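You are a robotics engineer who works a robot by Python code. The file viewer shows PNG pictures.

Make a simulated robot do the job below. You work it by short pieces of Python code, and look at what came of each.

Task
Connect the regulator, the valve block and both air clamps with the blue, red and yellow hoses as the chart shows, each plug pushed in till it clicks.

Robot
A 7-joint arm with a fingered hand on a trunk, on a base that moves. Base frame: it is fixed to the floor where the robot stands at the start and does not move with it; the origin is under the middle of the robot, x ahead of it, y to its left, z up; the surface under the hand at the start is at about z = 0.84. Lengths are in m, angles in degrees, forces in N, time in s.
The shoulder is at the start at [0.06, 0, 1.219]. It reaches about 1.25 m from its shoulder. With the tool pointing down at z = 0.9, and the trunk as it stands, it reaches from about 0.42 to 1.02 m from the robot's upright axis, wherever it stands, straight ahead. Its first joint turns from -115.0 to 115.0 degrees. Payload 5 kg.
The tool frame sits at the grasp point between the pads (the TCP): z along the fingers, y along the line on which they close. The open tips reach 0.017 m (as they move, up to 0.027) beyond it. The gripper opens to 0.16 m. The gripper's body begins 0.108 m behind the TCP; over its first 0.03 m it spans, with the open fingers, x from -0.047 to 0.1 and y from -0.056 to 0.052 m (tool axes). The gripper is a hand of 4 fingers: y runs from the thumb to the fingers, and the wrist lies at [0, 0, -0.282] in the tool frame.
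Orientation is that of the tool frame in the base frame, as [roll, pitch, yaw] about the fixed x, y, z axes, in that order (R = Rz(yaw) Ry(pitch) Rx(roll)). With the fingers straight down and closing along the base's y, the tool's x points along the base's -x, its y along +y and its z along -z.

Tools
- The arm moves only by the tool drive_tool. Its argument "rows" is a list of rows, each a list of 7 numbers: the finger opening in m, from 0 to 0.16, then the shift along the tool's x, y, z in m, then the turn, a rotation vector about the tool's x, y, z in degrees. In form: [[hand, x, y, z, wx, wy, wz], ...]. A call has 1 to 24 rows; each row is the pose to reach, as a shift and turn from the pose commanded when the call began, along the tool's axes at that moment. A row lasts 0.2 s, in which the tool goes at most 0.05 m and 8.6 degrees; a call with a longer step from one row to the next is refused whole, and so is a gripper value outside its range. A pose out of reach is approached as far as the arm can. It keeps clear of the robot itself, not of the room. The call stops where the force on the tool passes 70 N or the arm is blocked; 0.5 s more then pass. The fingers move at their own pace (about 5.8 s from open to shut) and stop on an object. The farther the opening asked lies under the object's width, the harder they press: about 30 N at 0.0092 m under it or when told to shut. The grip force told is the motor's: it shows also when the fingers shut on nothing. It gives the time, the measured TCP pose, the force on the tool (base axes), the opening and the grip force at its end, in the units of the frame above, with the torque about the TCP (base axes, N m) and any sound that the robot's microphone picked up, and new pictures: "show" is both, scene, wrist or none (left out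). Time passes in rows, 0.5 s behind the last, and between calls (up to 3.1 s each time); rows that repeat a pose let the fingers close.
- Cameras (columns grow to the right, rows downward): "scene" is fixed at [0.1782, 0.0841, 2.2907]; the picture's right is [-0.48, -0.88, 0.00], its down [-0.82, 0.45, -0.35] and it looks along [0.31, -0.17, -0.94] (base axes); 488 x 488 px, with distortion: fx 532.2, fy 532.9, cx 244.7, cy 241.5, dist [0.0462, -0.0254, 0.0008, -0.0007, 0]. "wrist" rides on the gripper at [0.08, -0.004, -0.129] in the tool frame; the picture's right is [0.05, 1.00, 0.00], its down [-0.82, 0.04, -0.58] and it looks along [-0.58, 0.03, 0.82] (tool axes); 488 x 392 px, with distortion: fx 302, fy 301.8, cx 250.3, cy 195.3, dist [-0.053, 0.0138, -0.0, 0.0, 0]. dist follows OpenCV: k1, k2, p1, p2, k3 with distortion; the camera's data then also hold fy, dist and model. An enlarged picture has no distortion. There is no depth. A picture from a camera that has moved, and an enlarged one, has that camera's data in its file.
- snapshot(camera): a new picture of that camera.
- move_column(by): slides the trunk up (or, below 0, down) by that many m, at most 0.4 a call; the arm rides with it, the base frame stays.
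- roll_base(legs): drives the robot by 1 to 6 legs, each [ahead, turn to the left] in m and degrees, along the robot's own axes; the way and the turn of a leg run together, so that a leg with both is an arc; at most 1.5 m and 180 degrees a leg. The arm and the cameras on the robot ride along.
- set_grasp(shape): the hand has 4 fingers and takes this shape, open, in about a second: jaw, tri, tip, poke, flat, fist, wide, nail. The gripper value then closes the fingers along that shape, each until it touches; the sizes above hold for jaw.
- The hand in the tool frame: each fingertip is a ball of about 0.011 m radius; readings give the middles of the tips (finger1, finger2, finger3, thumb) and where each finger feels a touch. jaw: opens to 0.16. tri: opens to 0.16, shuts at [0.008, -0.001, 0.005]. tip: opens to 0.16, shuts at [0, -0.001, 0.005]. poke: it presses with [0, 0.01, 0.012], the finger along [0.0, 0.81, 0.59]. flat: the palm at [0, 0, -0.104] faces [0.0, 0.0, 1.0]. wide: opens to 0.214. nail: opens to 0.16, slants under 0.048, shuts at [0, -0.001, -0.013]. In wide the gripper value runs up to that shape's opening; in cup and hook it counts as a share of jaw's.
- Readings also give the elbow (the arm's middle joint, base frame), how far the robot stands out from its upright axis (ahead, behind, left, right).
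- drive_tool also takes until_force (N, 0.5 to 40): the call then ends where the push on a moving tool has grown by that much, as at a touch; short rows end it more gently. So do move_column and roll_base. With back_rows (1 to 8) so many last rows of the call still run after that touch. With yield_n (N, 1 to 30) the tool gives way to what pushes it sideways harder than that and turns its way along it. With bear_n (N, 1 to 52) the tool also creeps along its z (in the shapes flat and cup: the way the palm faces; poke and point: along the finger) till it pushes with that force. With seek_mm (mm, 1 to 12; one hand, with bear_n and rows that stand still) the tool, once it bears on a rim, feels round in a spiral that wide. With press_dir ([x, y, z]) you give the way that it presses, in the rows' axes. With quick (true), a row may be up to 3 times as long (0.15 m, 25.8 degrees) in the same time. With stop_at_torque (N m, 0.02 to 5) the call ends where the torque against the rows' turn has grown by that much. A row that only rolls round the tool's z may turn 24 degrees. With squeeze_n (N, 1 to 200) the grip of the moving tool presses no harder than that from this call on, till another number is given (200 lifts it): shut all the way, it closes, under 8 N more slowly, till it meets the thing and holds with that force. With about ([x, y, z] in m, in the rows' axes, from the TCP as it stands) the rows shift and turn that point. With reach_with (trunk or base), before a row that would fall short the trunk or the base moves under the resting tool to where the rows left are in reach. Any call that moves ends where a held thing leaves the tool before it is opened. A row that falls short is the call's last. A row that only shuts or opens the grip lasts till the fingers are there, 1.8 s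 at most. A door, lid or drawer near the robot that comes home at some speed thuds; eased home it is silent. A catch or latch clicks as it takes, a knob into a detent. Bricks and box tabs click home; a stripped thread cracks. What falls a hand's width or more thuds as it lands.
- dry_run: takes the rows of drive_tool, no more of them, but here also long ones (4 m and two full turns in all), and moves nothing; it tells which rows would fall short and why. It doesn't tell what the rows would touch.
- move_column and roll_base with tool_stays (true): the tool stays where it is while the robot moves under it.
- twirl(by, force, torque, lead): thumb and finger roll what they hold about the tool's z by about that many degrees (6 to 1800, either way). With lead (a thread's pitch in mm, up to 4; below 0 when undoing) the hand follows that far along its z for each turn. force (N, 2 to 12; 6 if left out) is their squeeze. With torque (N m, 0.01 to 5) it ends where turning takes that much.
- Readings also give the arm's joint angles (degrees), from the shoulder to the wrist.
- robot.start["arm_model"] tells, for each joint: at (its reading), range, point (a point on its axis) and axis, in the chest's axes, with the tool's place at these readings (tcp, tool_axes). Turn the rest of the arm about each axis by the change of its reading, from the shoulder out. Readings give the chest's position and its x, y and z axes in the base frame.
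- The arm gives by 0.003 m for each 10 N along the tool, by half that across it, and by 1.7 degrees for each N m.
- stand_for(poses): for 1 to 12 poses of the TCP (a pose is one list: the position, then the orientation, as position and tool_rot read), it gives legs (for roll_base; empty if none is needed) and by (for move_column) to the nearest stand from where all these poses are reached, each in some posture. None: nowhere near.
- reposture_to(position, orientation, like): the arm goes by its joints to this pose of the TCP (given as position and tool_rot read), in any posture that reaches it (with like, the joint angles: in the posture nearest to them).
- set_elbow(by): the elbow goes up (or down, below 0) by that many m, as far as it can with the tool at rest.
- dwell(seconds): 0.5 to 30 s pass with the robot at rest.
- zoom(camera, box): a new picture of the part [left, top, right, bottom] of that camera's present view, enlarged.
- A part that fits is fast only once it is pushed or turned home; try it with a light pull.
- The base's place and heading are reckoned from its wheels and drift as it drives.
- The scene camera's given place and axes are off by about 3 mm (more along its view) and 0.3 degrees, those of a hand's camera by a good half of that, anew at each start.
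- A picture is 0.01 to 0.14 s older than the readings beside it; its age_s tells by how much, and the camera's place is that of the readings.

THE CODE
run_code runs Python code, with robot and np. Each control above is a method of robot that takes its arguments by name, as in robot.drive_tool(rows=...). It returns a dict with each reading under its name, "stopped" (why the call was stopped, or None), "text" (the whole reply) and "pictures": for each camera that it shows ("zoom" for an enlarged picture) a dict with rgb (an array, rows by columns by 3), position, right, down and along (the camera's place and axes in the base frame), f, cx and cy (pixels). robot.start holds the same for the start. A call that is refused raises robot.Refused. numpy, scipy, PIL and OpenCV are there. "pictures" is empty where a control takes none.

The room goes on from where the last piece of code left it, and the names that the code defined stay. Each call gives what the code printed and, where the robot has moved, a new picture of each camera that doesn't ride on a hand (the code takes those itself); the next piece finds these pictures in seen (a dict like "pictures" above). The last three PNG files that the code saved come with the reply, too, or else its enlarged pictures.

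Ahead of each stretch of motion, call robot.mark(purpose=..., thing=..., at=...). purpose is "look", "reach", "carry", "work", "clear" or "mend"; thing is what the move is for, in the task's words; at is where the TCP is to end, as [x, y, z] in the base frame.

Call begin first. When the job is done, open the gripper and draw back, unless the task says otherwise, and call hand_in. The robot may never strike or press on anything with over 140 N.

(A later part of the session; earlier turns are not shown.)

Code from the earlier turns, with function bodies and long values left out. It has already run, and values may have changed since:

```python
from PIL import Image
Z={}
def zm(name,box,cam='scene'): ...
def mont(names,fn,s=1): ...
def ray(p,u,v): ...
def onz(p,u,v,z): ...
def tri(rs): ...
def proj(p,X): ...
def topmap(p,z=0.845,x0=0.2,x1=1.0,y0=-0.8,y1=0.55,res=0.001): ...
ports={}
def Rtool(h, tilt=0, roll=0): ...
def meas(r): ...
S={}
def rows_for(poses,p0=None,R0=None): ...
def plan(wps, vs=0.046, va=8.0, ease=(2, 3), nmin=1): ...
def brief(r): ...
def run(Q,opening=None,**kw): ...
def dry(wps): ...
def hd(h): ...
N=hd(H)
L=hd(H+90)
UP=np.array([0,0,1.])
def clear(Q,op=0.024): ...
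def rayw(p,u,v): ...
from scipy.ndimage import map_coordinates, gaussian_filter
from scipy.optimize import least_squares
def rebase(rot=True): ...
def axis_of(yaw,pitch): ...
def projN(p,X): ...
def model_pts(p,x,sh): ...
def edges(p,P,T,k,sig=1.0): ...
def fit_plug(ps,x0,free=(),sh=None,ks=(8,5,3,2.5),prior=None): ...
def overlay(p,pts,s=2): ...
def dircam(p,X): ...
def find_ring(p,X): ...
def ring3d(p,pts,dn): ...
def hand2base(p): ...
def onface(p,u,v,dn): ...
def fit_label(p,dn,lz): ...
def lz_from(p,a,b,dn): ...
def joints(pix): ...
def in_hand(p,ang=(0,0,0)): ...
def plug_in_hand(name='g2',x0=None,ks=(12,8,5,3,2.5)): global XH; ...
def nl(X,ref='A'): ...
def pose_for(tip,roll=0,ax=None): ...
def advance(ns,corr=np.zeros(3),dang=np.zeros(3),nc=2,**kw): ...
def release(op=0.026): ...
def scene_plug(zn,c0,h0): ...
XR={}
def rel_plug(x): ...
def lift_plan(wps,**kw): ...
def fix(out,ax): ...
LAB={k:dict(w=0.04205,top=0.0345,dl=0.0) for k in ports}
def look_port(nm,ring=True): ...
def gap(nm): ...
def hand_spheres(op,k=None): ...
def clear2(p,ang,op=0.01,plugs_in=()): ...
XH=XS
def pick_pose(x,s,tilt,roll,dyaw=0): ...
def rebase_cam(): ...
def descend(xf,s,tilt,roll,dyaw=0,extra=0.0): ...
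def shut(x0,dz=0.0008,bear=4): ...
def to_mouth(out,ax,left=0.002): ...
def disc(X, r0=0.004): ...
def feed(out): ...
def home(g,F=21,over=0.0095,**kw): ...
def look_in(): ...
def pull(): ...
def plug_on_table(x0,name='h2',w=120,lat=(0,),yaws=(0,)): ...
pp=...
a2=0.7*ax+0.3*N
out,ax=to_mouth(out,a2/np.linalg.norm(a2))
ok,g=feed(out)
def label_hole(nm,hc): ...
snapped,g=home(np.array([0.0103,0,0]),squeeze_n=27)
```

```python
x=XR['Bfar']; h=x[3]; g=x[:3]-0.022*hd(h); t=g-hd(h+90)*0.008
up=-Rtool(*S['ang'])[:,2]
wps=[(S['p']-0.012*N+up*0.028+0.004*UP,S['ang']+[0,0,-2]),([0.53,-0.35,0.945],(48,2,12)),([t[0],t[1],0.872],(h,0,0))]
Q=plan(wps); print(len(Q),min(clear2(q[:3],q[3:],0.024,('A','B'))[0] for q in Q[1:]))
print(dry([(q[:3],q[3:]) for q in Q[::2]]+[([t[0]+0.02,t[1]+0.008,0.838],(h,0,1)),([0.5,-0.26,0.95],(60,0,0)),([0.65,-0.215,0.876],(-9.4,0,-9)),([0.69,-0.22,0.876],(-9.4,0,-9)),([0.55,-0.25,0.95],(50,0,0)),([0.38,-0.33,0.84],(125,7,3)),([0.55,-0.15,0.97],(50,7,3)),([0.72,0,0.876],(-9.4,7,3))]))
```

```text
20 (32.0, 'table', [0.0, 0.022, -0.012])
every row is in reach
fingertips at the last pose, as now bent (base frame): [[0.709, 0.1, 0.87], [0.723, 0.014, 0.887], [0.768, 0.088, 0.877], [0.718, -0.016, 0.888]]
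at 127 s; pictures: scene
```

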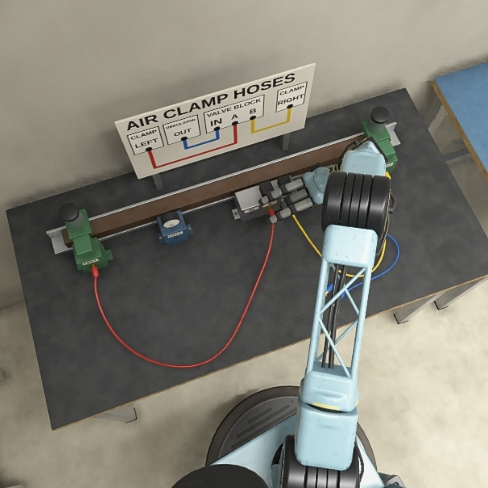

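```python
robot.mark(purpose='clear',thing='yellow hose plug in valve block B',at=list(wps[0][0]))
release(0.025); S['p']=meas(S['r'])[0]; S['R']=meas(S['r'])[1]
wps[0]=(S['p']-0.010*N+up*0.03+0.008*UP,S['ang']+[0,0,-2])
robot.mark(purpose='reach',thing='blue hose, first plug',at=[t[0]+0.02,t[1]+0.008,0.838])
run(plan(wps))
Z['w']=robot.snapshot(camera='wrist')['pictures']['wrist']; mont(['w'],'b.png',2)
xf,o1=plug_on_table(XR['Bfar']); print(rel_plug(xf))
Image.fromarray(o1).save('a.png')
```

```text
{'time_s': 129.7, 'stopped': None, 'position': [0.6641, -0.3232, 0.8785], 'tool_rot': [134.1, 4.2, 173.4], 'wrist_force': [-0.2, -0.6, -0.6], 'ft_torque': [0.01, 0.02, 0.01], 'opening': 0.0264, 'grasp_force': 0.1, 'joint angles': [36.4, 62.2, -9.8, 81.6, -131.9, -74.9, 22.2]}
   mean force: [-0.04, 0.04, 0.41]
   fingertips: [[0.0302, 0.1247, -0.0132], [0.0, 0.0227, -0.0114], [-0.0301, 0.1235, -0.014], [-0.0001, -0.0252, -0.0135]]
   elbow: [0.4273, -0.2803, 1.4154]
   joints allow a turn about the tool's z of: [160.0, -210.0]
{'time_s': 134.1, 'stopped': None, 'position': [0.4161, -0.3099, 0.8713], 'tool_rot': [179.8, -0.1, -68.5], 'wrist_force': [-0.3, 0.4, 0.1], 'ft_torque': [0.01, -0.04, 0.0], 'opening': 0.0262, 'grasp_force': 0.2, 'joint angles': [26.5, 37.7, -16.1, 131.1, -141.6, -15.5, -98.4]}
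   fingertips: [[0.0302, 0.1247, -0.0132], [0.0, 0.0227, -0.0114], [-0.0301, 0.1244, -0.015], [-0.0001, -0.0252, -0.0135]]
   elbow: [0.3582, -0.1623, 1.5888]
   joints allow a turn about the tool's z of: [300.0, -90.0]
  err [-0.0048  0.0013 -0.0007] [-0.1664  0.1494 -0.0434]
plug [  0.4047  -0.2923   0.8494 111.7558  -0.0123] 108
[  0.4089  -0.2919   0.8491 111.7558  -0.0123]
at 134 s; pictures: scene, b.png, a.png
```

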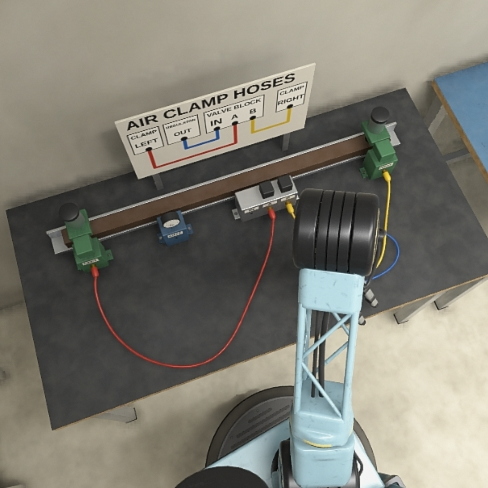

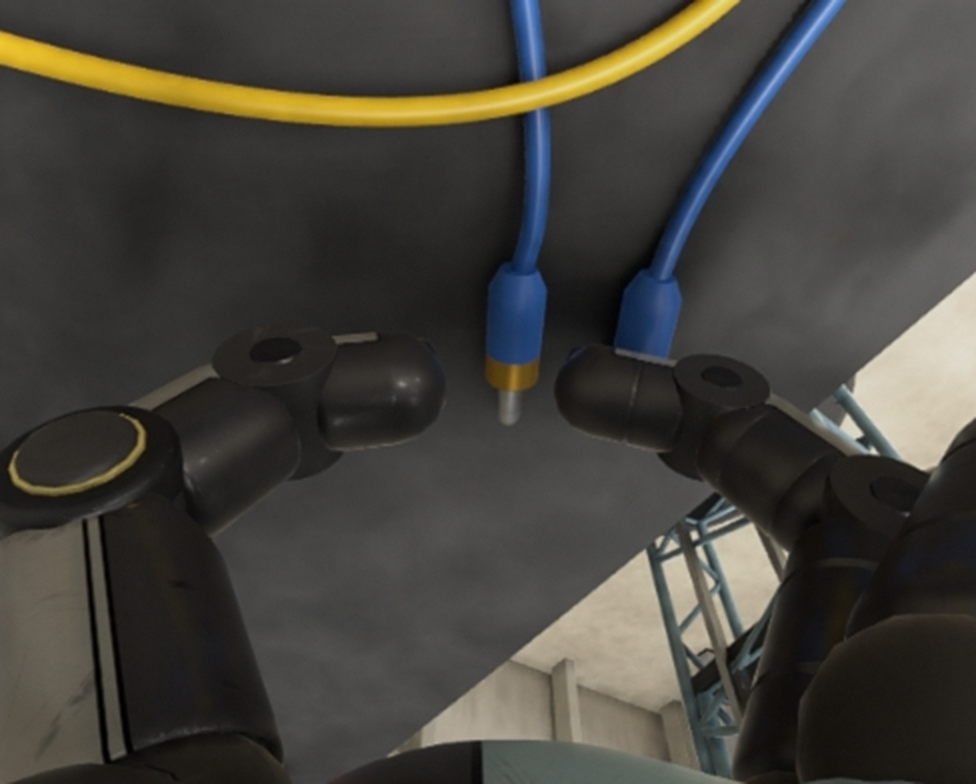

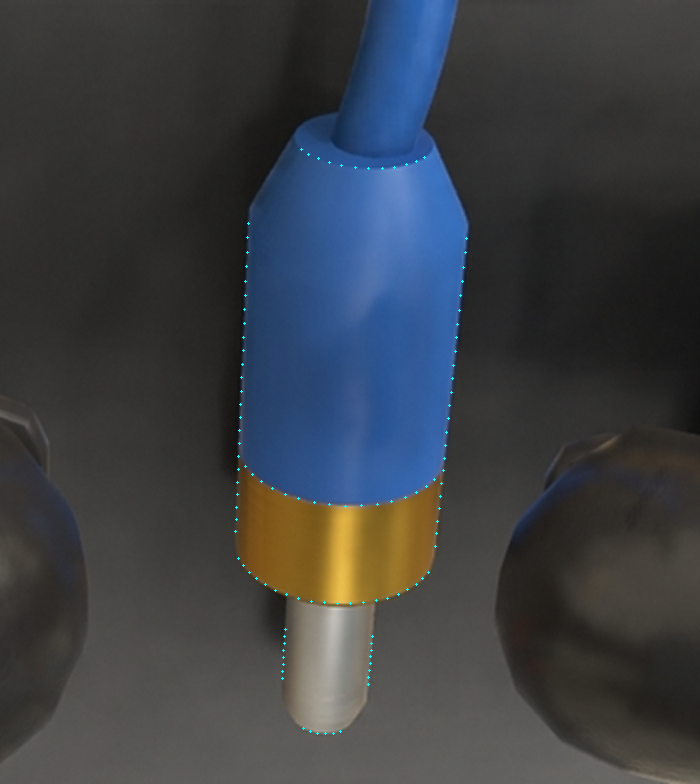

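```python
rebase_cam(); h=xf[3]; l=hd(h+90); g=xf[:3]-0.0215*hd(h); zt=xf[2]-0.0106
prof=[(.0045,.027),(.0055,.020),(.0055,.0145),(.007,.0122),(.011,.012),(.015,.0117),(.019,.0107),(.023,.008),(.026,.005),(.028,.0028),(.029,.0013),(.029,.0002),(.029,-.0008)]
Q=np.array([np.r_[(g-l*a)[:2],zt+dz,h-3*i/12,0,min(1.2,0.2*i)] for i,(a,dz) in enumerate(prof)])
run(Q,until_force=4)
if S['r']['stopped']: S['R']=meas(S['r'])[1]
Z['w']=robot.snapshot(camera='wrist')['pictures']['wrist']; mont(['w'],'b.png',2)
o=plug_in_hand(x0=np.array([0.022,0.002,0.0103,0,0]),ks=(20,16,12,8,5,3,2.5)); Image.fromarray(o).save('a.png')
```

```text
{'time_s': 137.1, 'stopped': None, 'position': [0.4415, -0.2996, 0.8382], 'tool_rot': [179.0, 0.4, -71.1], 'wrist_force': [-1.0, 0.7, 1.7], 'ft_torque': [0.02, -0.01, 0.04], 'opening': 0.0261, 'grasp_force': 0.0, 'joint angles': [24.5, 42.6, -15.1, 128.3, -138.5, -14.5, -95.4]}
   fingertips: [[0.0302, 0.1247, -0.0132], [0.0, 0.0227, -0.0114], [-0.0301, 0.1244, -0.015], [0.0001, -0.0254, -0.015]]
   touch: [-, [0.0043, 0.0159, -0.0027], -, [0.0001, -0.0247, -0.0024]]
   elbow: [0.39, -0.164, 1.5607]
   joints allow a turn about the tool's z of: [300.0, -100.0]
  err [0.0019 0.002  0.0002] [ 0.4431 -0.0602  0.1435]
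fit n 116 med 0.02 rms 0.29
in hand [  0.0198   0.0004   0.0104 -12.3351  -0.0921] tip [ 0.0364 -0.0033  0.0104] grip [0.0003 0.0046 0.0104]
at 137 s; pictures: scene, b.png, a.png
```

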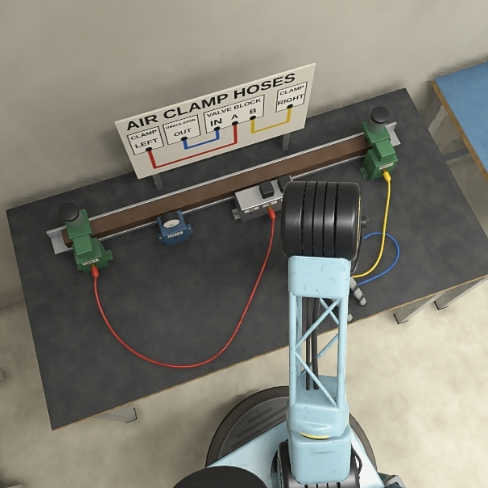

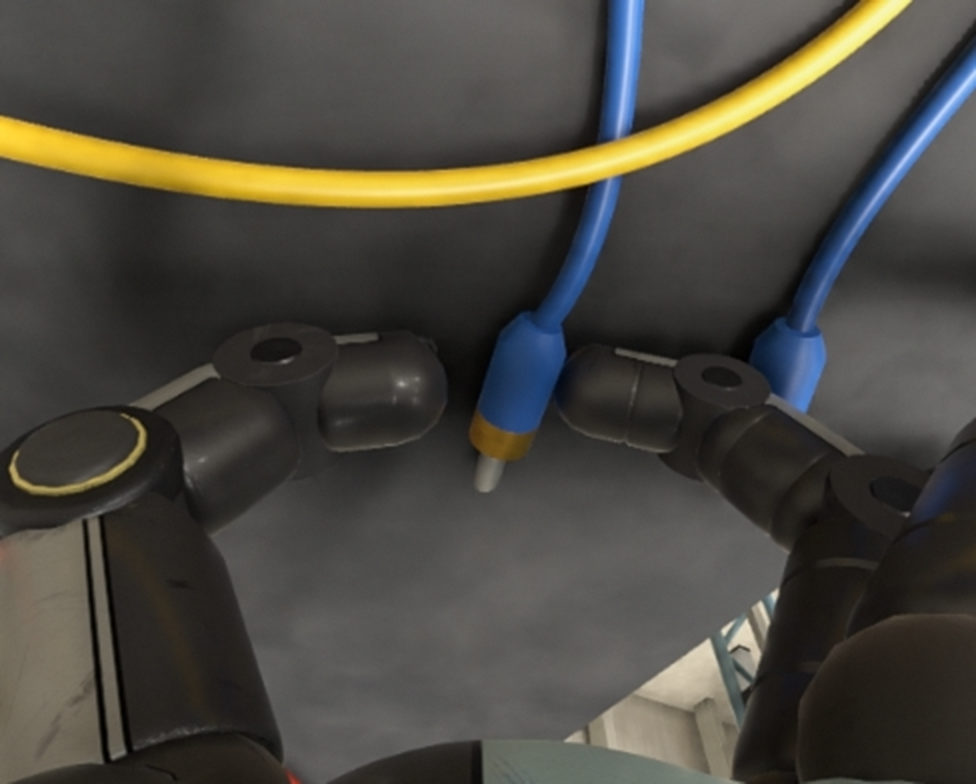

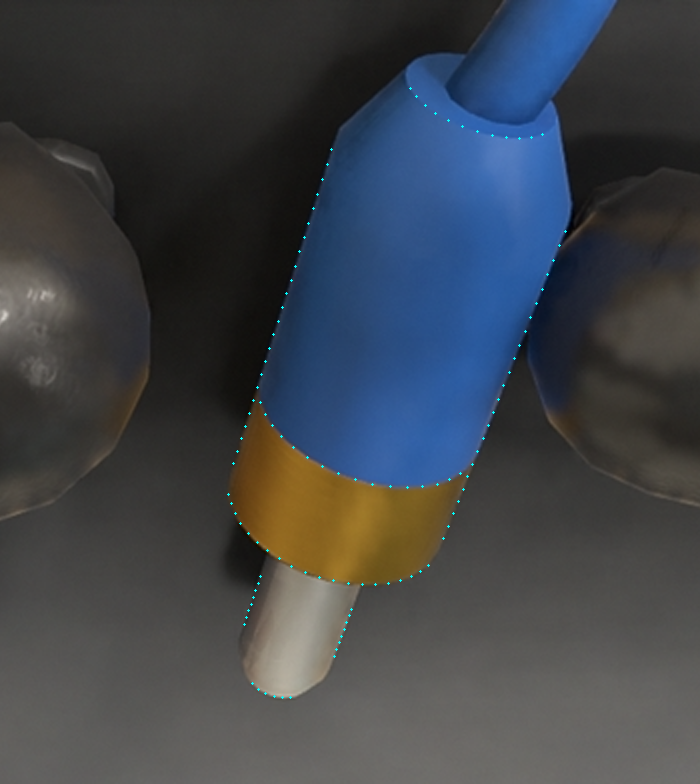

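```python
p0=S['p'].copy(); a0=S['ang'].copy(); back=-0.003*hd(a0[0]-12)
Q=np.array([np.r_[p0+back*f+UP*dz,a0+[-14*f,0,0]] for f,dz in((0.35,0.001),(0.8,0.001),(1,0))])
run(Q)
shut(np.array([0.0225,-0.002,0.0103,-1,0]),dz=0.0005,bear=3)
```

```text
{'time_s': 138.1, 'stopped': None, 'position': [0.4396, -0.3021, 0.8386], 'tool_rot': [179.1, 0.1, -85.2], 'wrist_force': [0.5, 1.2, 2.0], 'ft_torque': [0.0, -0.1, 0.04], 'opening': 0.0256, 'grasp_force': 0.1, 'joint angles': [22.3, 43.1, -18.0, 128.0, -132.8, -16.0, -86.7]}
   fingertips: [[0.0302, 0.1247, -0.0132], [0.0, 0.0227, -0.0114], [-0.0301, 0.1244, -0.015], [-0.0004, -0.025, -0.0136]]
   touch: [-, -, -, [-0.0001, -0.0259, -0.0022]]
   elbow: [0.3979, -0.1537, 1.5571]
   joints allow a turn about the tool's z of: [280.0, -110.0]
  err [-0.0004  0.0024  0.0006] [ 0.1246 -0.2906  0.0439]
{'time_s': 139.8, 'stopped': None, 'position': [0.4375, -0.3021, 0.8391], 'tool_rot': [178.3, 0.1, -85.2], 'wrist_force': [-2.6, -0.5, 6.6], 'ft_torque': [-0.04, 0.6, -0.03], 'opening': 0.0112, 'grasp_force': 5.4, 'joint angles': [21.0, 43.4, -19.4, 127.8, -133.5, -16.9, -85.7]}
   fingertips: [[0.0302, 0.1151, -0.0067], [0.0007, 0.0143, -0.0121], [-0.0302, 0.1151, -0.0061], [0.0002, -0.02, -0.0141]]
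   touch: [[0.0295, 0.1157, 0.0021], [-0.0004, 0.0064, -0.0111], [-0.03, 0.1152, 0.0026], [0.0007, -0.0124, -0.0089]]
   elbow: [0.4045, -0.1466, 1.5538]
   joints allow a turn about the tool's z of: [280.0, -110.0]
fit n 95 med 0.24 rms 0.47
in hand [ 0.0218 -0.0028  0.0106 -1.3877  0.2131] tip [ 0.0387 -0.0032  0.0106] grip [ 0.0018 -0.0023  0.0105]
axis height at the pinch 0.01047970463464967
at 140 s; pictures: scene, a.png
```

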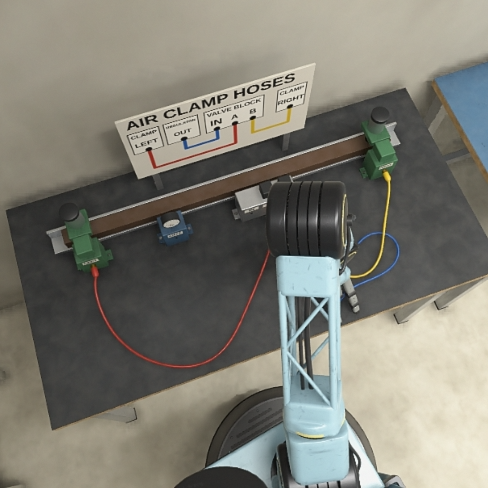

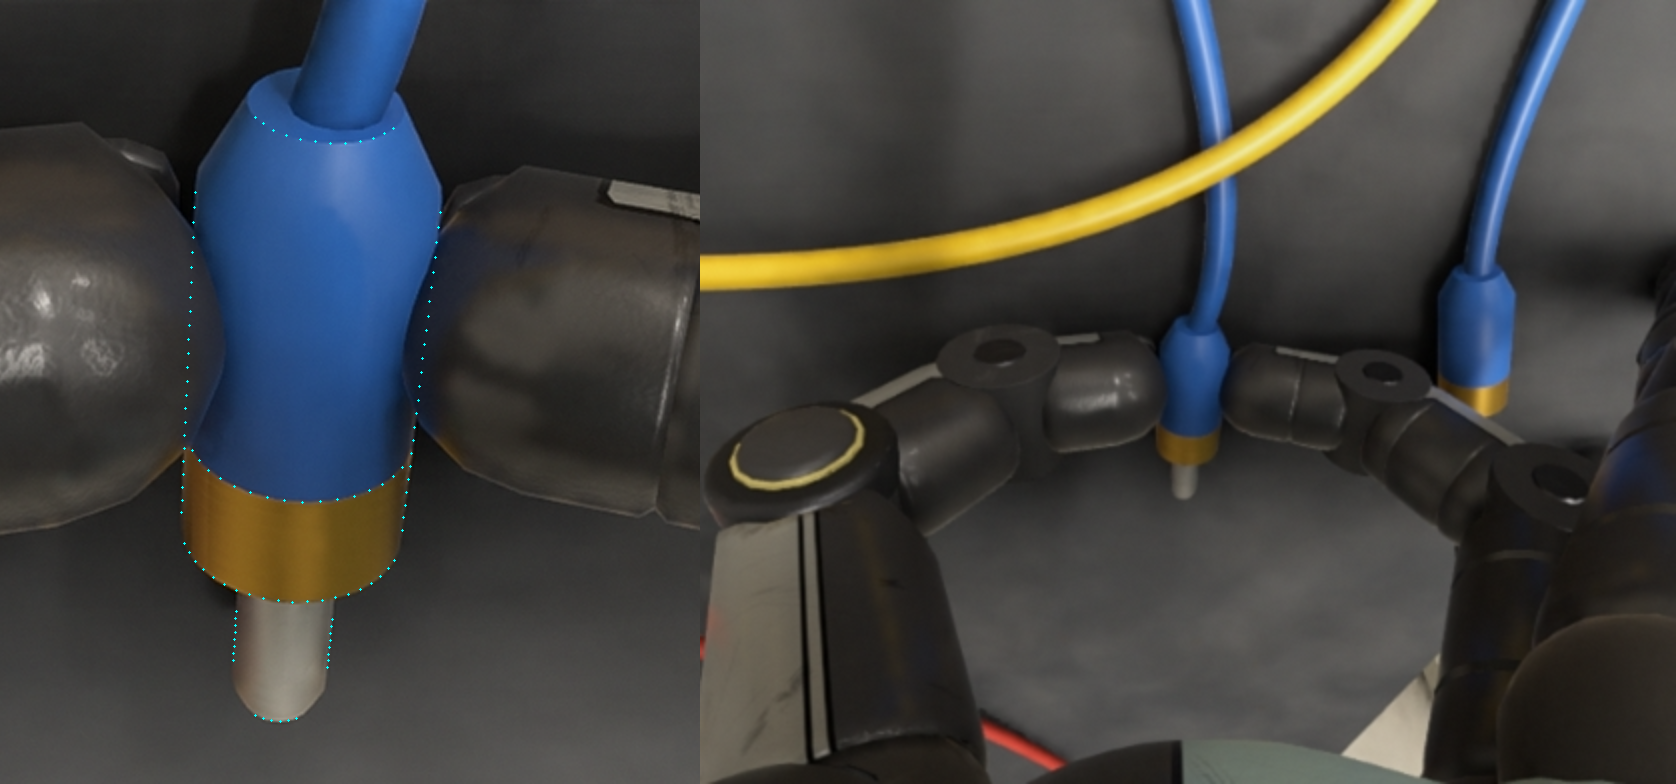

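```python
S['port']='IN'; rebase_cam(); S['R']=Rtool(94.8,0.1,1.1); S['p'][2]-=0.001
for ro in(-7,-8.5,-10):
    p_,a_=pose_for(ports['IN']+0.016*N,ro); print(a_,clear2(p_,a_,0.008,('A',)))
pp,aa=pose_for(ports['IN']-0.015*N+0.007*UP,-8); print(pp,aa)
Q=lift_plan([([0.45,-0.22,0.89],(84,0,1)),([0.53,-0.165,0.915],(38,0,-1)),([0.61,-0.195,0.897],(2,0,-5)),(pp,aa)],vs=0.035,va=7.5,ease=(1,3))
c=clear(Q,0.01); print(c, min(clear2(q[:3],q[3:],0.01,('A',))[0] for q in Q[3:]))
print(dry([(q[:3],q[3:]) for q in Q[::3]]+[(pp+0.04*N,aa)]))
if c[0][0]>0.004:
    robot.mark(purpose='carry',thing='blue hose plug to valve block IN',at=pp.tolist())
    run(Q,squeeze_n=22); out,ax=look_port('IN',ring=False)
```

```text
(np.float64(-8.0018773051583), np.float64(-0.38353975917252225), -7) [(1.2, 'plugA', [0.0, -0.041, -0.022]), (6.2, 'table', [-0.03, 0.095, 0.004]), (10.8, 'A10', [0.0, -0.056, -0.044])]
(np.float64(-7.996885715555132), np.float64(-0.42055219802207083), -8.5) [(2.1, 'plugA', [0.0, -0.041, -0.022]), (3.7, 'table', [-0.03, 0.095, 0.004]), (10.8, 'A10', [0.0, -0.056, -0.044])]
(np.float64(-7.990888963499222), np.float64(-0.4578555599494998), -10) [(1.2, 'table', [-0.03, 0.095, 0.004]), (3.1, 'plugA', [0.0, -0.041, -0.022]), (10.9, 'A10', [0.0, -0.056, -0.044])]
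[ 0.652  -0.2154  0.8819] (np.float64(-7.998660323825376), np.float64(-0.40818507181190283), -8)
((0.0378, 'A', [-0.03, 0.056, -0.076]), 20, 21) (11.5, 'table', [-0.03, 0.095, 0.004])
every row is in reach
fingertips at the last pose, as now bent (base frame): [[0.68, -0.102, 0.871], [0.696, -0.205, 0.89], [0.739, -0.11, 0.87], [0.691, -0.238, 0.897]]
{'time_s': 144.5, 'stopped': None, 'position': [0.6548, -0.212, 0.8809], 'tool_rot': [-172.0, -0.6, 172.3], 'wrist_force': [-1.1, 0.2, -0.9], 'ft_torque': [0.03, 0.0, 0.02], 'opening': 0.0089, 'grasp_force': 21.7, 'joint angles': [-22.9, 60.1, -53.3, 108.7, -120.7, -43.1, 35.8]}
   fingertips: [[0.0298, 0.1062, -0.0012], [0.0006, 0.0127, -0.0123], [-0.0301, 0.1024, 0.0018], [-0.0005, -0.0191, -0.0152]]
   touch: [-, [-0.0002, 0.0064, -0.0116], -, [-0.0001, -0.0087, -0.0114]]
   elbow: [0.4847, 0.1414, 1.4478]
   joints allow a turn about the tool's z of: [140.0, -240.0]
  err [ 0.0028  0.0034 -0.001 ] [0.027  0.1939 0.3555]
fit n 84 med 0.04 rms 0.49
in hand [ 0.0223 -0.0026  0.0104 -1.035   0.9253] tip [ 0.0393 -0.0029  0.0107] grip [ 0.0023 -0.0023  0.0101]
label 0.04243 0.01704
label hole [ 0.7037 -0.2256  0.8861] to go n,l,z [ 0.0123 -0.0037 -0.0055]
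ring hole [ 0.7037 -0.2256  0.8861] to go n,l,z [ 0.0123 -0.0037 -0.0055]
axis -8.625622512066675 0.4107889162722464 cam-derived tcp - commanded [ 0.0013  0.0022 -0.0009]
at 144 s; pictures: scene, a.png, b.png
```

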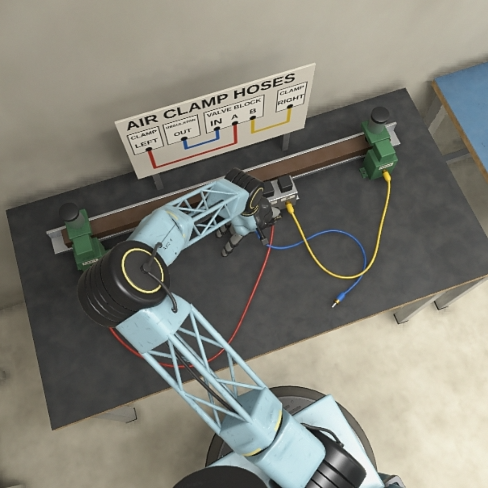

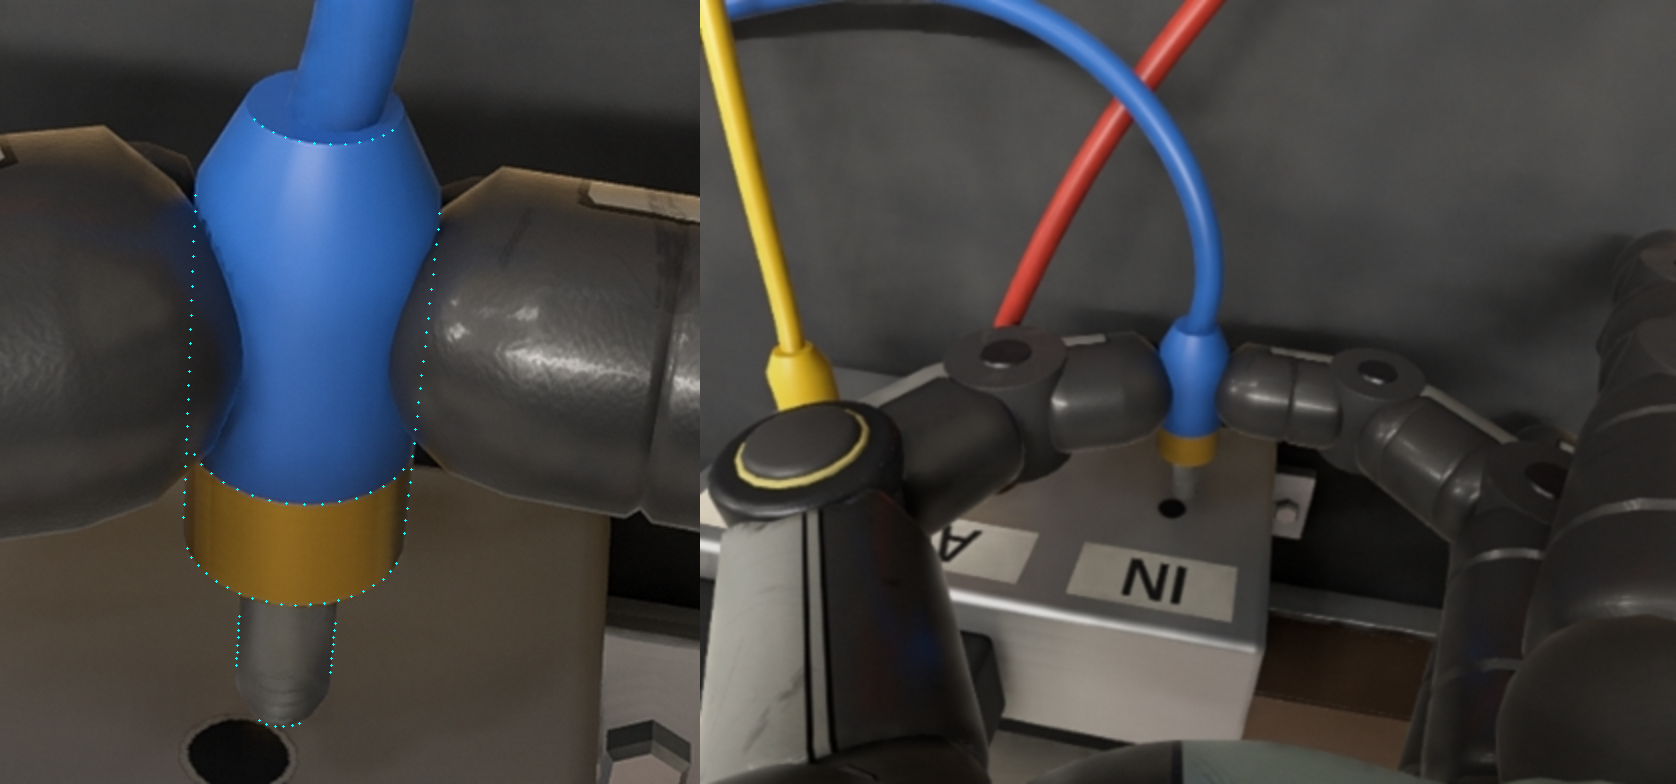

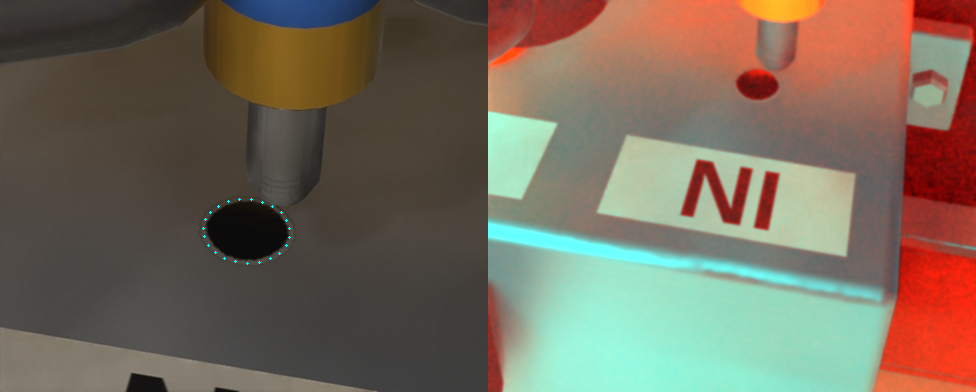

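```python
def fix(out,ax):
    d=0.7*out['label']+0.3*out['ring']; ro=S.get('roll',None); ro=S['ang'][2] if ro is None else ro
    R=Rtool(*S['ang']); R0=Rtool(0,0,0); t=R0.T@(XH[:3]+0.017*axis_of(*XH[3:])); a=R.T@ax
    o=least_squares(lambda v:Rtool(v[0],v[1],ro)@a-N,S['ang'][:2]); ang=np.r_[o.x,ro]
    corr=d-N*(d@N)-(Rtool(*ang)@t-R@t)
    return d@N,corr,ang-S['ang']
robot.mark(purpose='work',thing='blue hose plug into valve block IN',at=p_.tolist())
S['roll']=-9; out,ax=to_mouth(out,ax,left=0.0025); S['roll']=None
```

```text
0.012310040565713097 [-0.0006 -0.0033 -0.0053] [-0.7149 -0.4269 -1.    ]
{'time_s': 145.8, 'stopped': None, 'position': [0.6632, -0.2175, 0.8744], 'tool_rot': [-171.0, -0.9, 171.1], 'wrist_force': [0.3, 0.4, -0.5], 'ft_torque': [0.02, 0.01, -0.02], 'opening': 0.0083, 'grasp_force': 21.8, 'joint angles': [-22.9, 61.9, -53.8, 106.8, -121.1, -43.9, 38.2]}
   fingertips: [[0.0303, 0.1034, 0.0026], [0.0, 0.013, -0.0114], [-0.0298, 0.1064, -0.0003], [0.0002, -0.0181, -0.0148]]
   touch: [-, [-0.0001, 0.0066, -0.0123], -, [-0.0002, -0.0089, -0.0115]]
   elbow: [0.4886, 0.1435, 1.4326]
   joints allow a turn about the tool's z of: [140.0, -240.0]
  err [ 0.0022  0.0028 -0.0022] [ 0.0125  0.0741 -0.0558]
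went n,l,z [ 0.0092 -0.0041 -0.0065] force n,l,z [ 0.2  0.4 -0.5] tcp to face 0.04243677877101666
fit n 84 med 0.16 rms 0.38
in hand [ 0.022  -0.0023  0.0105 -0.9911  0.5644] tip [ 0.039  -0.0026  0.0107] grip [ 0.002  -0.002   0.0103]
label 0.0423 0.01703
label hole [ 0.7041 -0.2259  0.8854] to go n,l,z [0.0041 0.0005 0.0007]
ring hole [ 0.7041 -0.2259  0.8854] to go n,l,z [0.0041 0.0005 0.0007]
axis -9.923797287571848 -0.2960955596391953 cam-derived tcp - commanded [ 0.0004  0.0017 -0.0022]
at 146 s; pictures: scene, a.png, b.png
```

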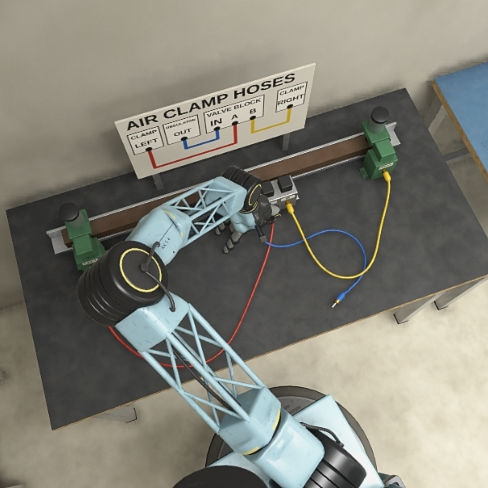

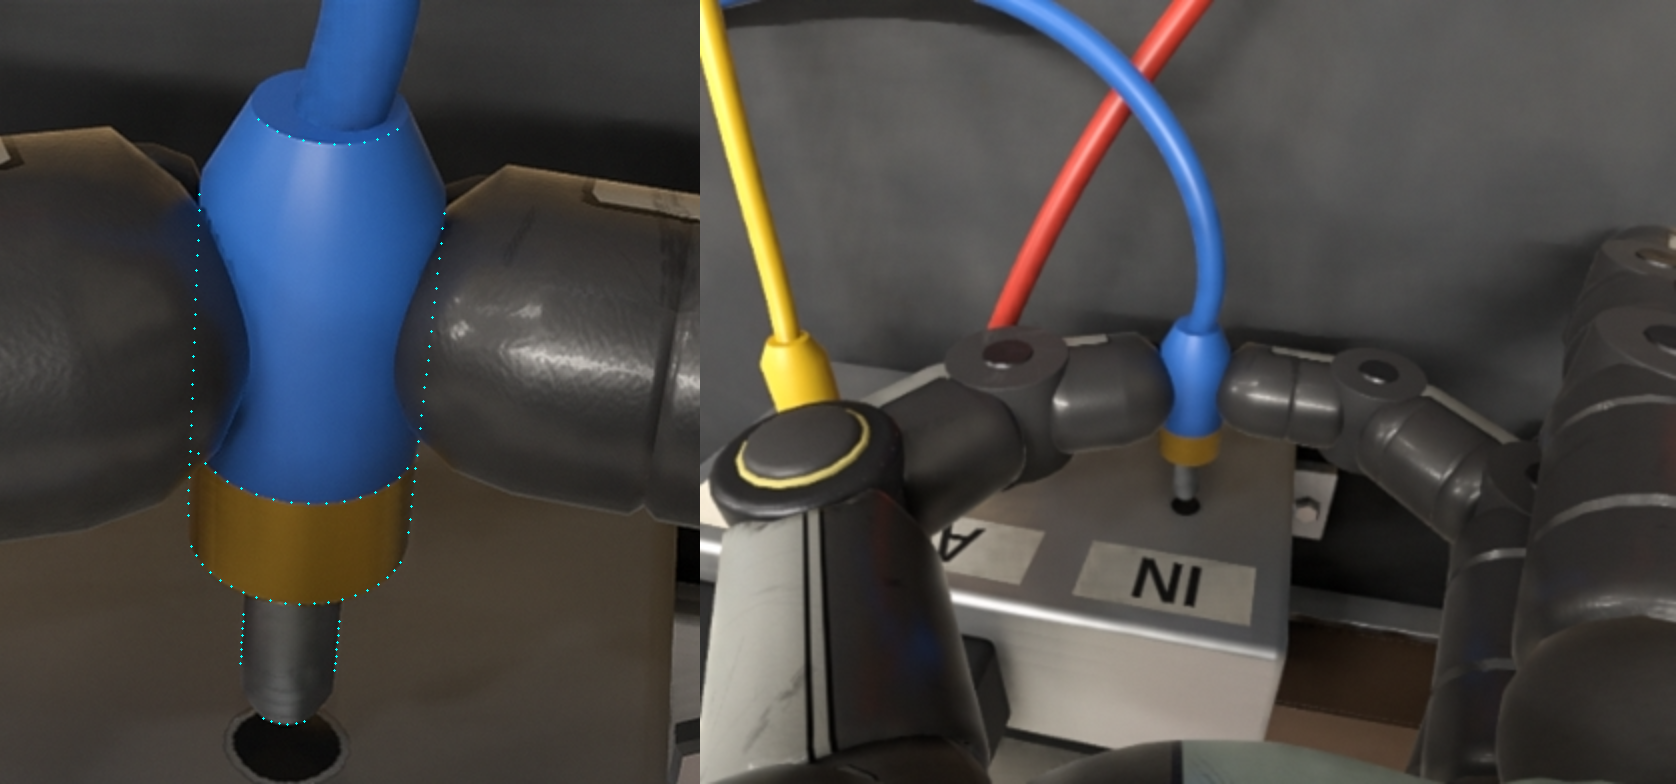

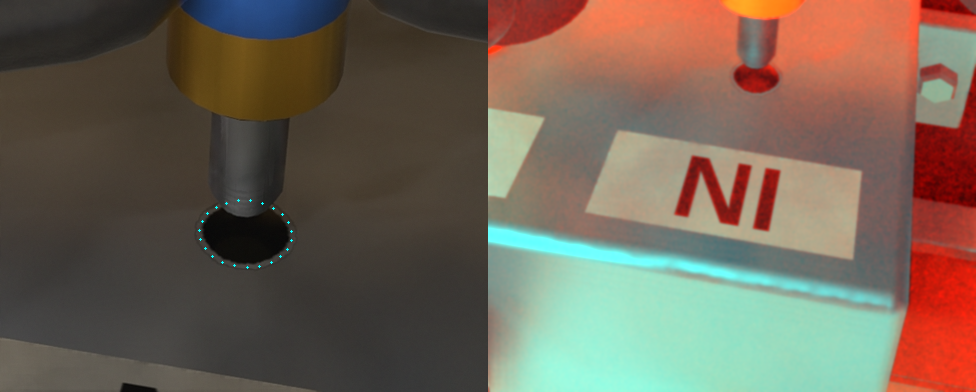

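```python
ok,g=feed(out)
if ok:
    snapped,g=home(g,squeeze_n=27); print('snapped',snapped)
    if snapped: pull()
zm('all',[0,40,488,450]); Image.fromarray(topmap(Z['all'])).save('c.png')
```

```text
{'time_s': 147.8, 'stopped': None, 'position': [0.6735, -0.2196, 0.8755], 'tool_rot': [-171.1, -0.9, 171.0], 'wrist_force': [-5.2, -0.6, 0.7], 'ft_torque': [0.02, -0.09, -0.04], 'opening': 0.0082, 'grasp_force': 22.2, 'joint angles': [-22.8, 62.5, -54.1, 105.2, -121.5, -44.9, 39.4]}
   fingertips: [[0.0303, 0.1034, 0.0026], [0.0, 0.013, -0.0114], [-0.0298, 0.1064, -0.0003], [0.0002, -0.0181, -0.0148]]
   touch: [-, [0.0004, 0.0057, -0.012], -, [-0.0003, -0.0082, -0.0125]]
   elbow: [0.4918, 0.1439, 1.4269]
   joints allow a turn about the tool's z of: [140.0, -240.0]
  err [ 0.0007  0.0022 -0.0018] [ 0.1114  0.0586 -0.1573]
went n,l,z [ 0.0105 -0.0004  0.0011] force n,l,z [-5.  -1.4  0.7] tcp to face 0.031932100985757494
in hand [ 0.0219 -0.0026  0.0101 -1.773  -0.0511] 65
label 0.04244 0.017
collar to hole n,l,z [ 0.0109 -0.0005 -0.0001]
entered True
STOPPED
{'time_s': 150.9, 'stopped': "stopped in row 13: the force on the tool changed by as much as was asked; the commanded pose now lies on the row's line, as far along as the tool got", 'position': [0.6831, -0.2216, 0.8751], 'tool_rot': [-171.1, -0.8, 171.1], 'wrist_force': [-5.9, 1.0, 2.0], 'ft_torque': [-0.06, -0.09, 0.04], 'opening': 0.0075, 'grasp_force': 27.0, 'joint angles': [-22.4, 63.3, -54.3, 103.5, -121.7, -45.7, 40.1]}
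   fingertips: [[0.0303, 0.1034, 0.0026], [0.0, 0.013, -0.0114], [-0.0298, 0.1064, -0.0003], [0.0002, -0.0181, -0.0148]]
   touch: [-, [-0.0003, 0.0065, -0.0121], -, [-0.0001, -0.0086, -0.0119]]
   elbow: [0.4953, 0.1403, 1.4235]
   joints allow a turn about the tool's z of: [140.0, -240.0]
   heard: snap
   stopped in row 13: the force on the tool changed by as much as was asked; the commanded pose now lies on the row's line, as far along as the tool got
  err [0. 0. 0.] [ 0.0959 -0.0401 -0.0572]
went n,l,z [ 0.0098 -0.0004 -0.0004] force n,l,z [-6.  0.  2.] tcp to face 0.022134356309847288
in hand [ 0.022  -0.0024  0.0102 -1.0482  1.7786] 53
label 0.04294 0.01705
collar to hole n,l,z [ 0.     -0.      0.0005]
snapped True
{'time_s': 151.9, 'stopped': None, 'position': [0.6828, -0.2209, 0.8761], 'tool_rot': [-171.0, -0.9, 171.1], 'wrist_force': [9.1, -3.0, -0.4], 'ft_torque': [-0.03, 0.1, -0.02], 'opening': 0.0074, 'grasp_force': 27.1, 'joint angles': [-22.6, 63.2, -54.4, 103.8, -121.7, -45.7, 40.0]}
   mean force: [9.72, -3.24, -0.58]
   fingertips: [[0.0303, 0.1034, 0.0026], [0.0, 0.013, -0.0114], [-0.0298, 0.1064, -0.0003], [0.0002, -0.0181, -0.0148]]
   touch: [-, [0.0, 0.006, -0.0114], -, [0.0, -0.0089, -0.0125]]
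   elbow: [0.4978, 0.1434, 1.4239]
   joints allow a turn about the tool's z of: [140.0, -240.0]
  err [ 0.0056 -0.0003  0.001 ] [ 0.0125  0.0741 -0.0558]
went n,l,z [-0.0004  0.0006  0.001 ] force n,l,z [10.1 -1.6 -0.6] tcp to face 0.02254465613189859
in hand [ 0.0223 -0.0028  0.0102 -1.7416  1.1248] 55
label 0.04228 0.01706
collar to hole n,l,z [ 0.0008 -0.0002  0.0002]
at 152 s; pictures: scene, a.png, c.png
```

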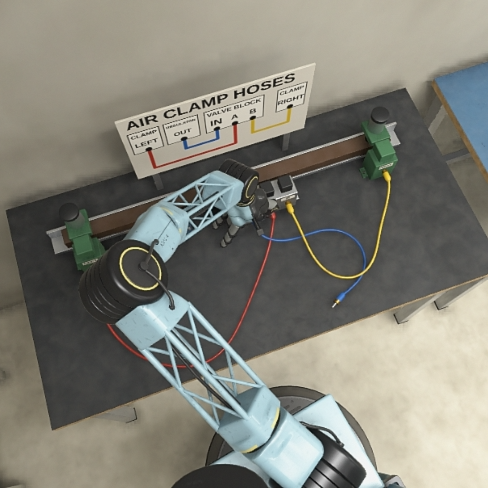

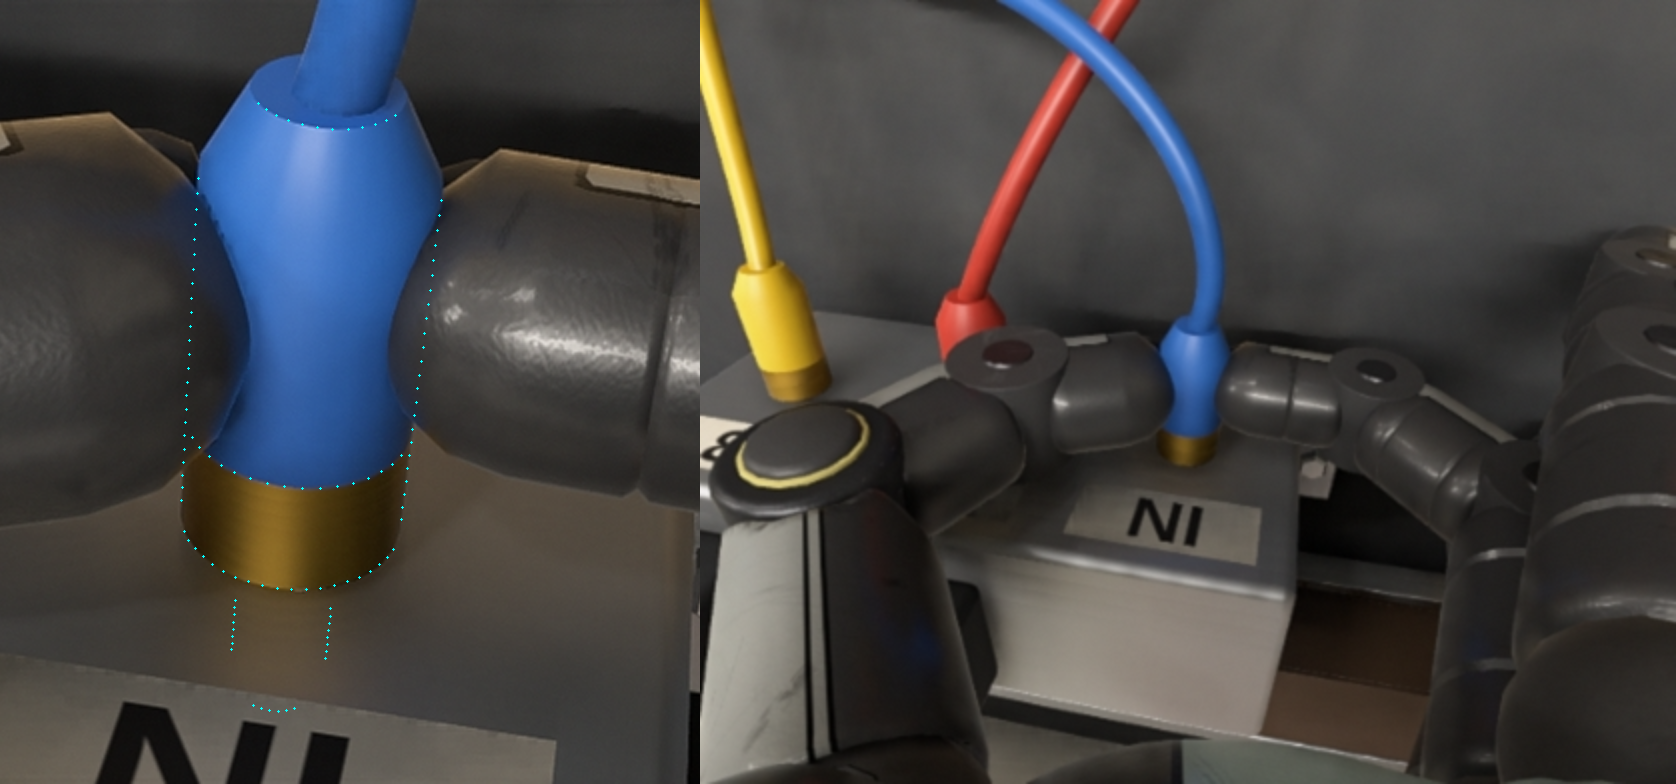

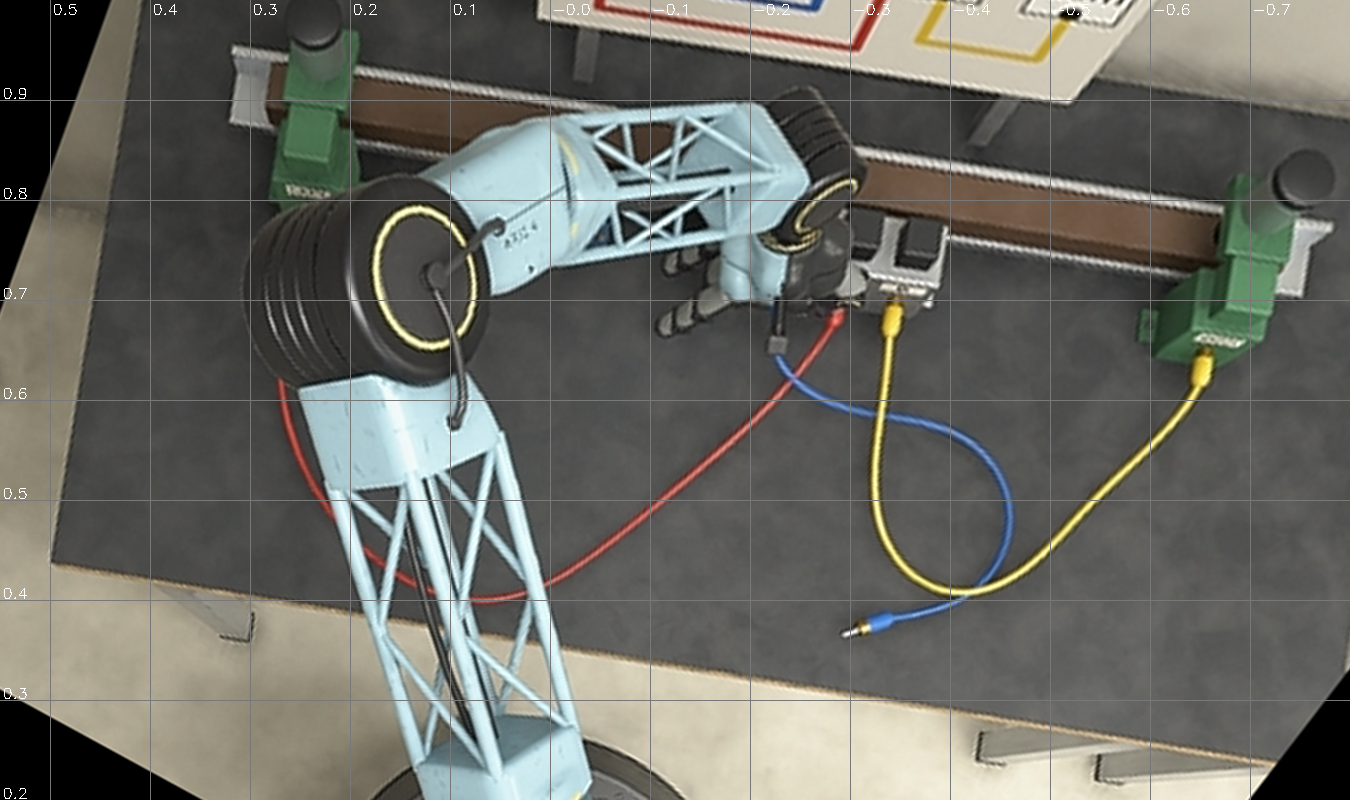

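```python
zm('b2',[310,270,370,330]); XR['Bnear']=scene_plug('b2',XR['Bnear'][:3],XR['Bnear'][3]); print(XR['Bnear'])
pk,ak=pick_pose(XR['Bnear'],0.0235,7,1.5)
def mk():
    up=-Rtool(*S['ang'])[:,2]
    return [(S['p']-0.004*N+up*0.04,S['ang']+[0,0,1]),([0.53,-0.27,0.96],(50,4,-2)),(pk+UP*0.03,ak)]
wps=mk(); Q=plan(wps); print(len(Q),min(clear2(q[:3],q[3:],0.021,('A','B','IN'))[0] for q in Q))
d=dry([(q[:3],q[3:]) for q in Q[::2]]+[(pk,ak),([0.42,-0.12,0.9],(80,7,1)),([0.6,0.0,0.91],(15,7,2)),([0.72,0,0.876],(-9.4,7,2))]); print(d)
if d.startswith('every'):
    robot.mark(purpose='clear',thing='blue hose plug in valve block IN',at=list(wps[0][0]))
    release(0.020); S['p']=meas(S['r'])[0]-0.003*N; S['R']=meas(S['r'])[1]
    robot.mark(purpose='reach',thing='blue hose, second plug',at=pk.tolist())
    Q=plan(mk()); run(Q,np.where(np.arange(len(Q))<4,0.020,0.026))
    Z['w']=robot.snapshot(camera='wrist')['pictures']['wrist']; mont(['w'],'b.png',2)
    xf,o1=plug_on_table(XR['Bnear']); print(rel_plug(xf))
    Image.fromarray(o1).save('a.png')
```

```text
fit n 109 med 0.19 rms 0.27
[  0.3693  -0.3076   0.8487 110.3226  -0.0037]
19 (8.1, 'plugIN', [0.0, -0.024, -0.014])
every row is in reach
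fingertips at the last pose, as now bent (base frame): [[0.709, 0.107, 0.875], [0.722, 0.013, 0.89], [0.768, 0.1, 0.885], [0.716, -0.018, 0.891]]
{'time_s': 154.2, 'stopped': None, 'position': [0.6836, -0.2206, 0.8746], 'tool_rot': [-171.0, -0.9, 171.1], 'wrist_force': [0.2, 0.4, 0.0], 'ft_torque': [0.04, -0.01, -0.01], 'opening': 0.0219, 'grasp_force': 0.0, 'joint angles': [-22.5, 63.3, -54.4, 103.6, -121.7, -45.8, 40.1]}
   mean force: [-0.21, -0.12, 0.25]
   fingertips: [[0.0299, 0.1179, -0.009], [-0.0001, 0.0205, -0.0119], [-0.0295, 0.12, -0.0094], [0.0006, -0.0234, -0.0132]]
   elbow: [0.4939, 0.1436, 1.4229]
   joints allow a turn about the tool's z of: [140.0, -240.0]
{'time_s': 158.6, 'stopped': None, 'position': [0.3736, -0.3291, 0.8698], 'tool_rot': [178.4, 7.1, -69.8], 'wrist_force': [0.1, -0.4, 0.7], 'ft_torque': [0.03, -0.02, 0.02], 'opening': 0.0255, 'grasp_force': 0.0, 'joint angles': [25.6, 41.0, -24.9, 128.7, -138.2, -26.6, -106.0]}
   fingertips: [[0.0303, 0.1239, -0.0142], [0.0002, 0.0239, -0.0121], [-0.0304, 0.1246, -0.0152], [0.0003, -0.0266, -0.0139]]
   elbow: [0.3744, -0.1716, 1.5712]
   joints allow a turn about the tool's z of: [300.0, -90.0]
  err [-0.0014  0.      0.0013] [0.0658 0.118  0.0724]
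plug [  0.3689  -0.3049   0.85   109.8768  -0.0154] 115
[  0.3706  -0.3029   0.8483 109.8768  -0.0154]
at 159 s; pictures: scene, b.png, a.png
```

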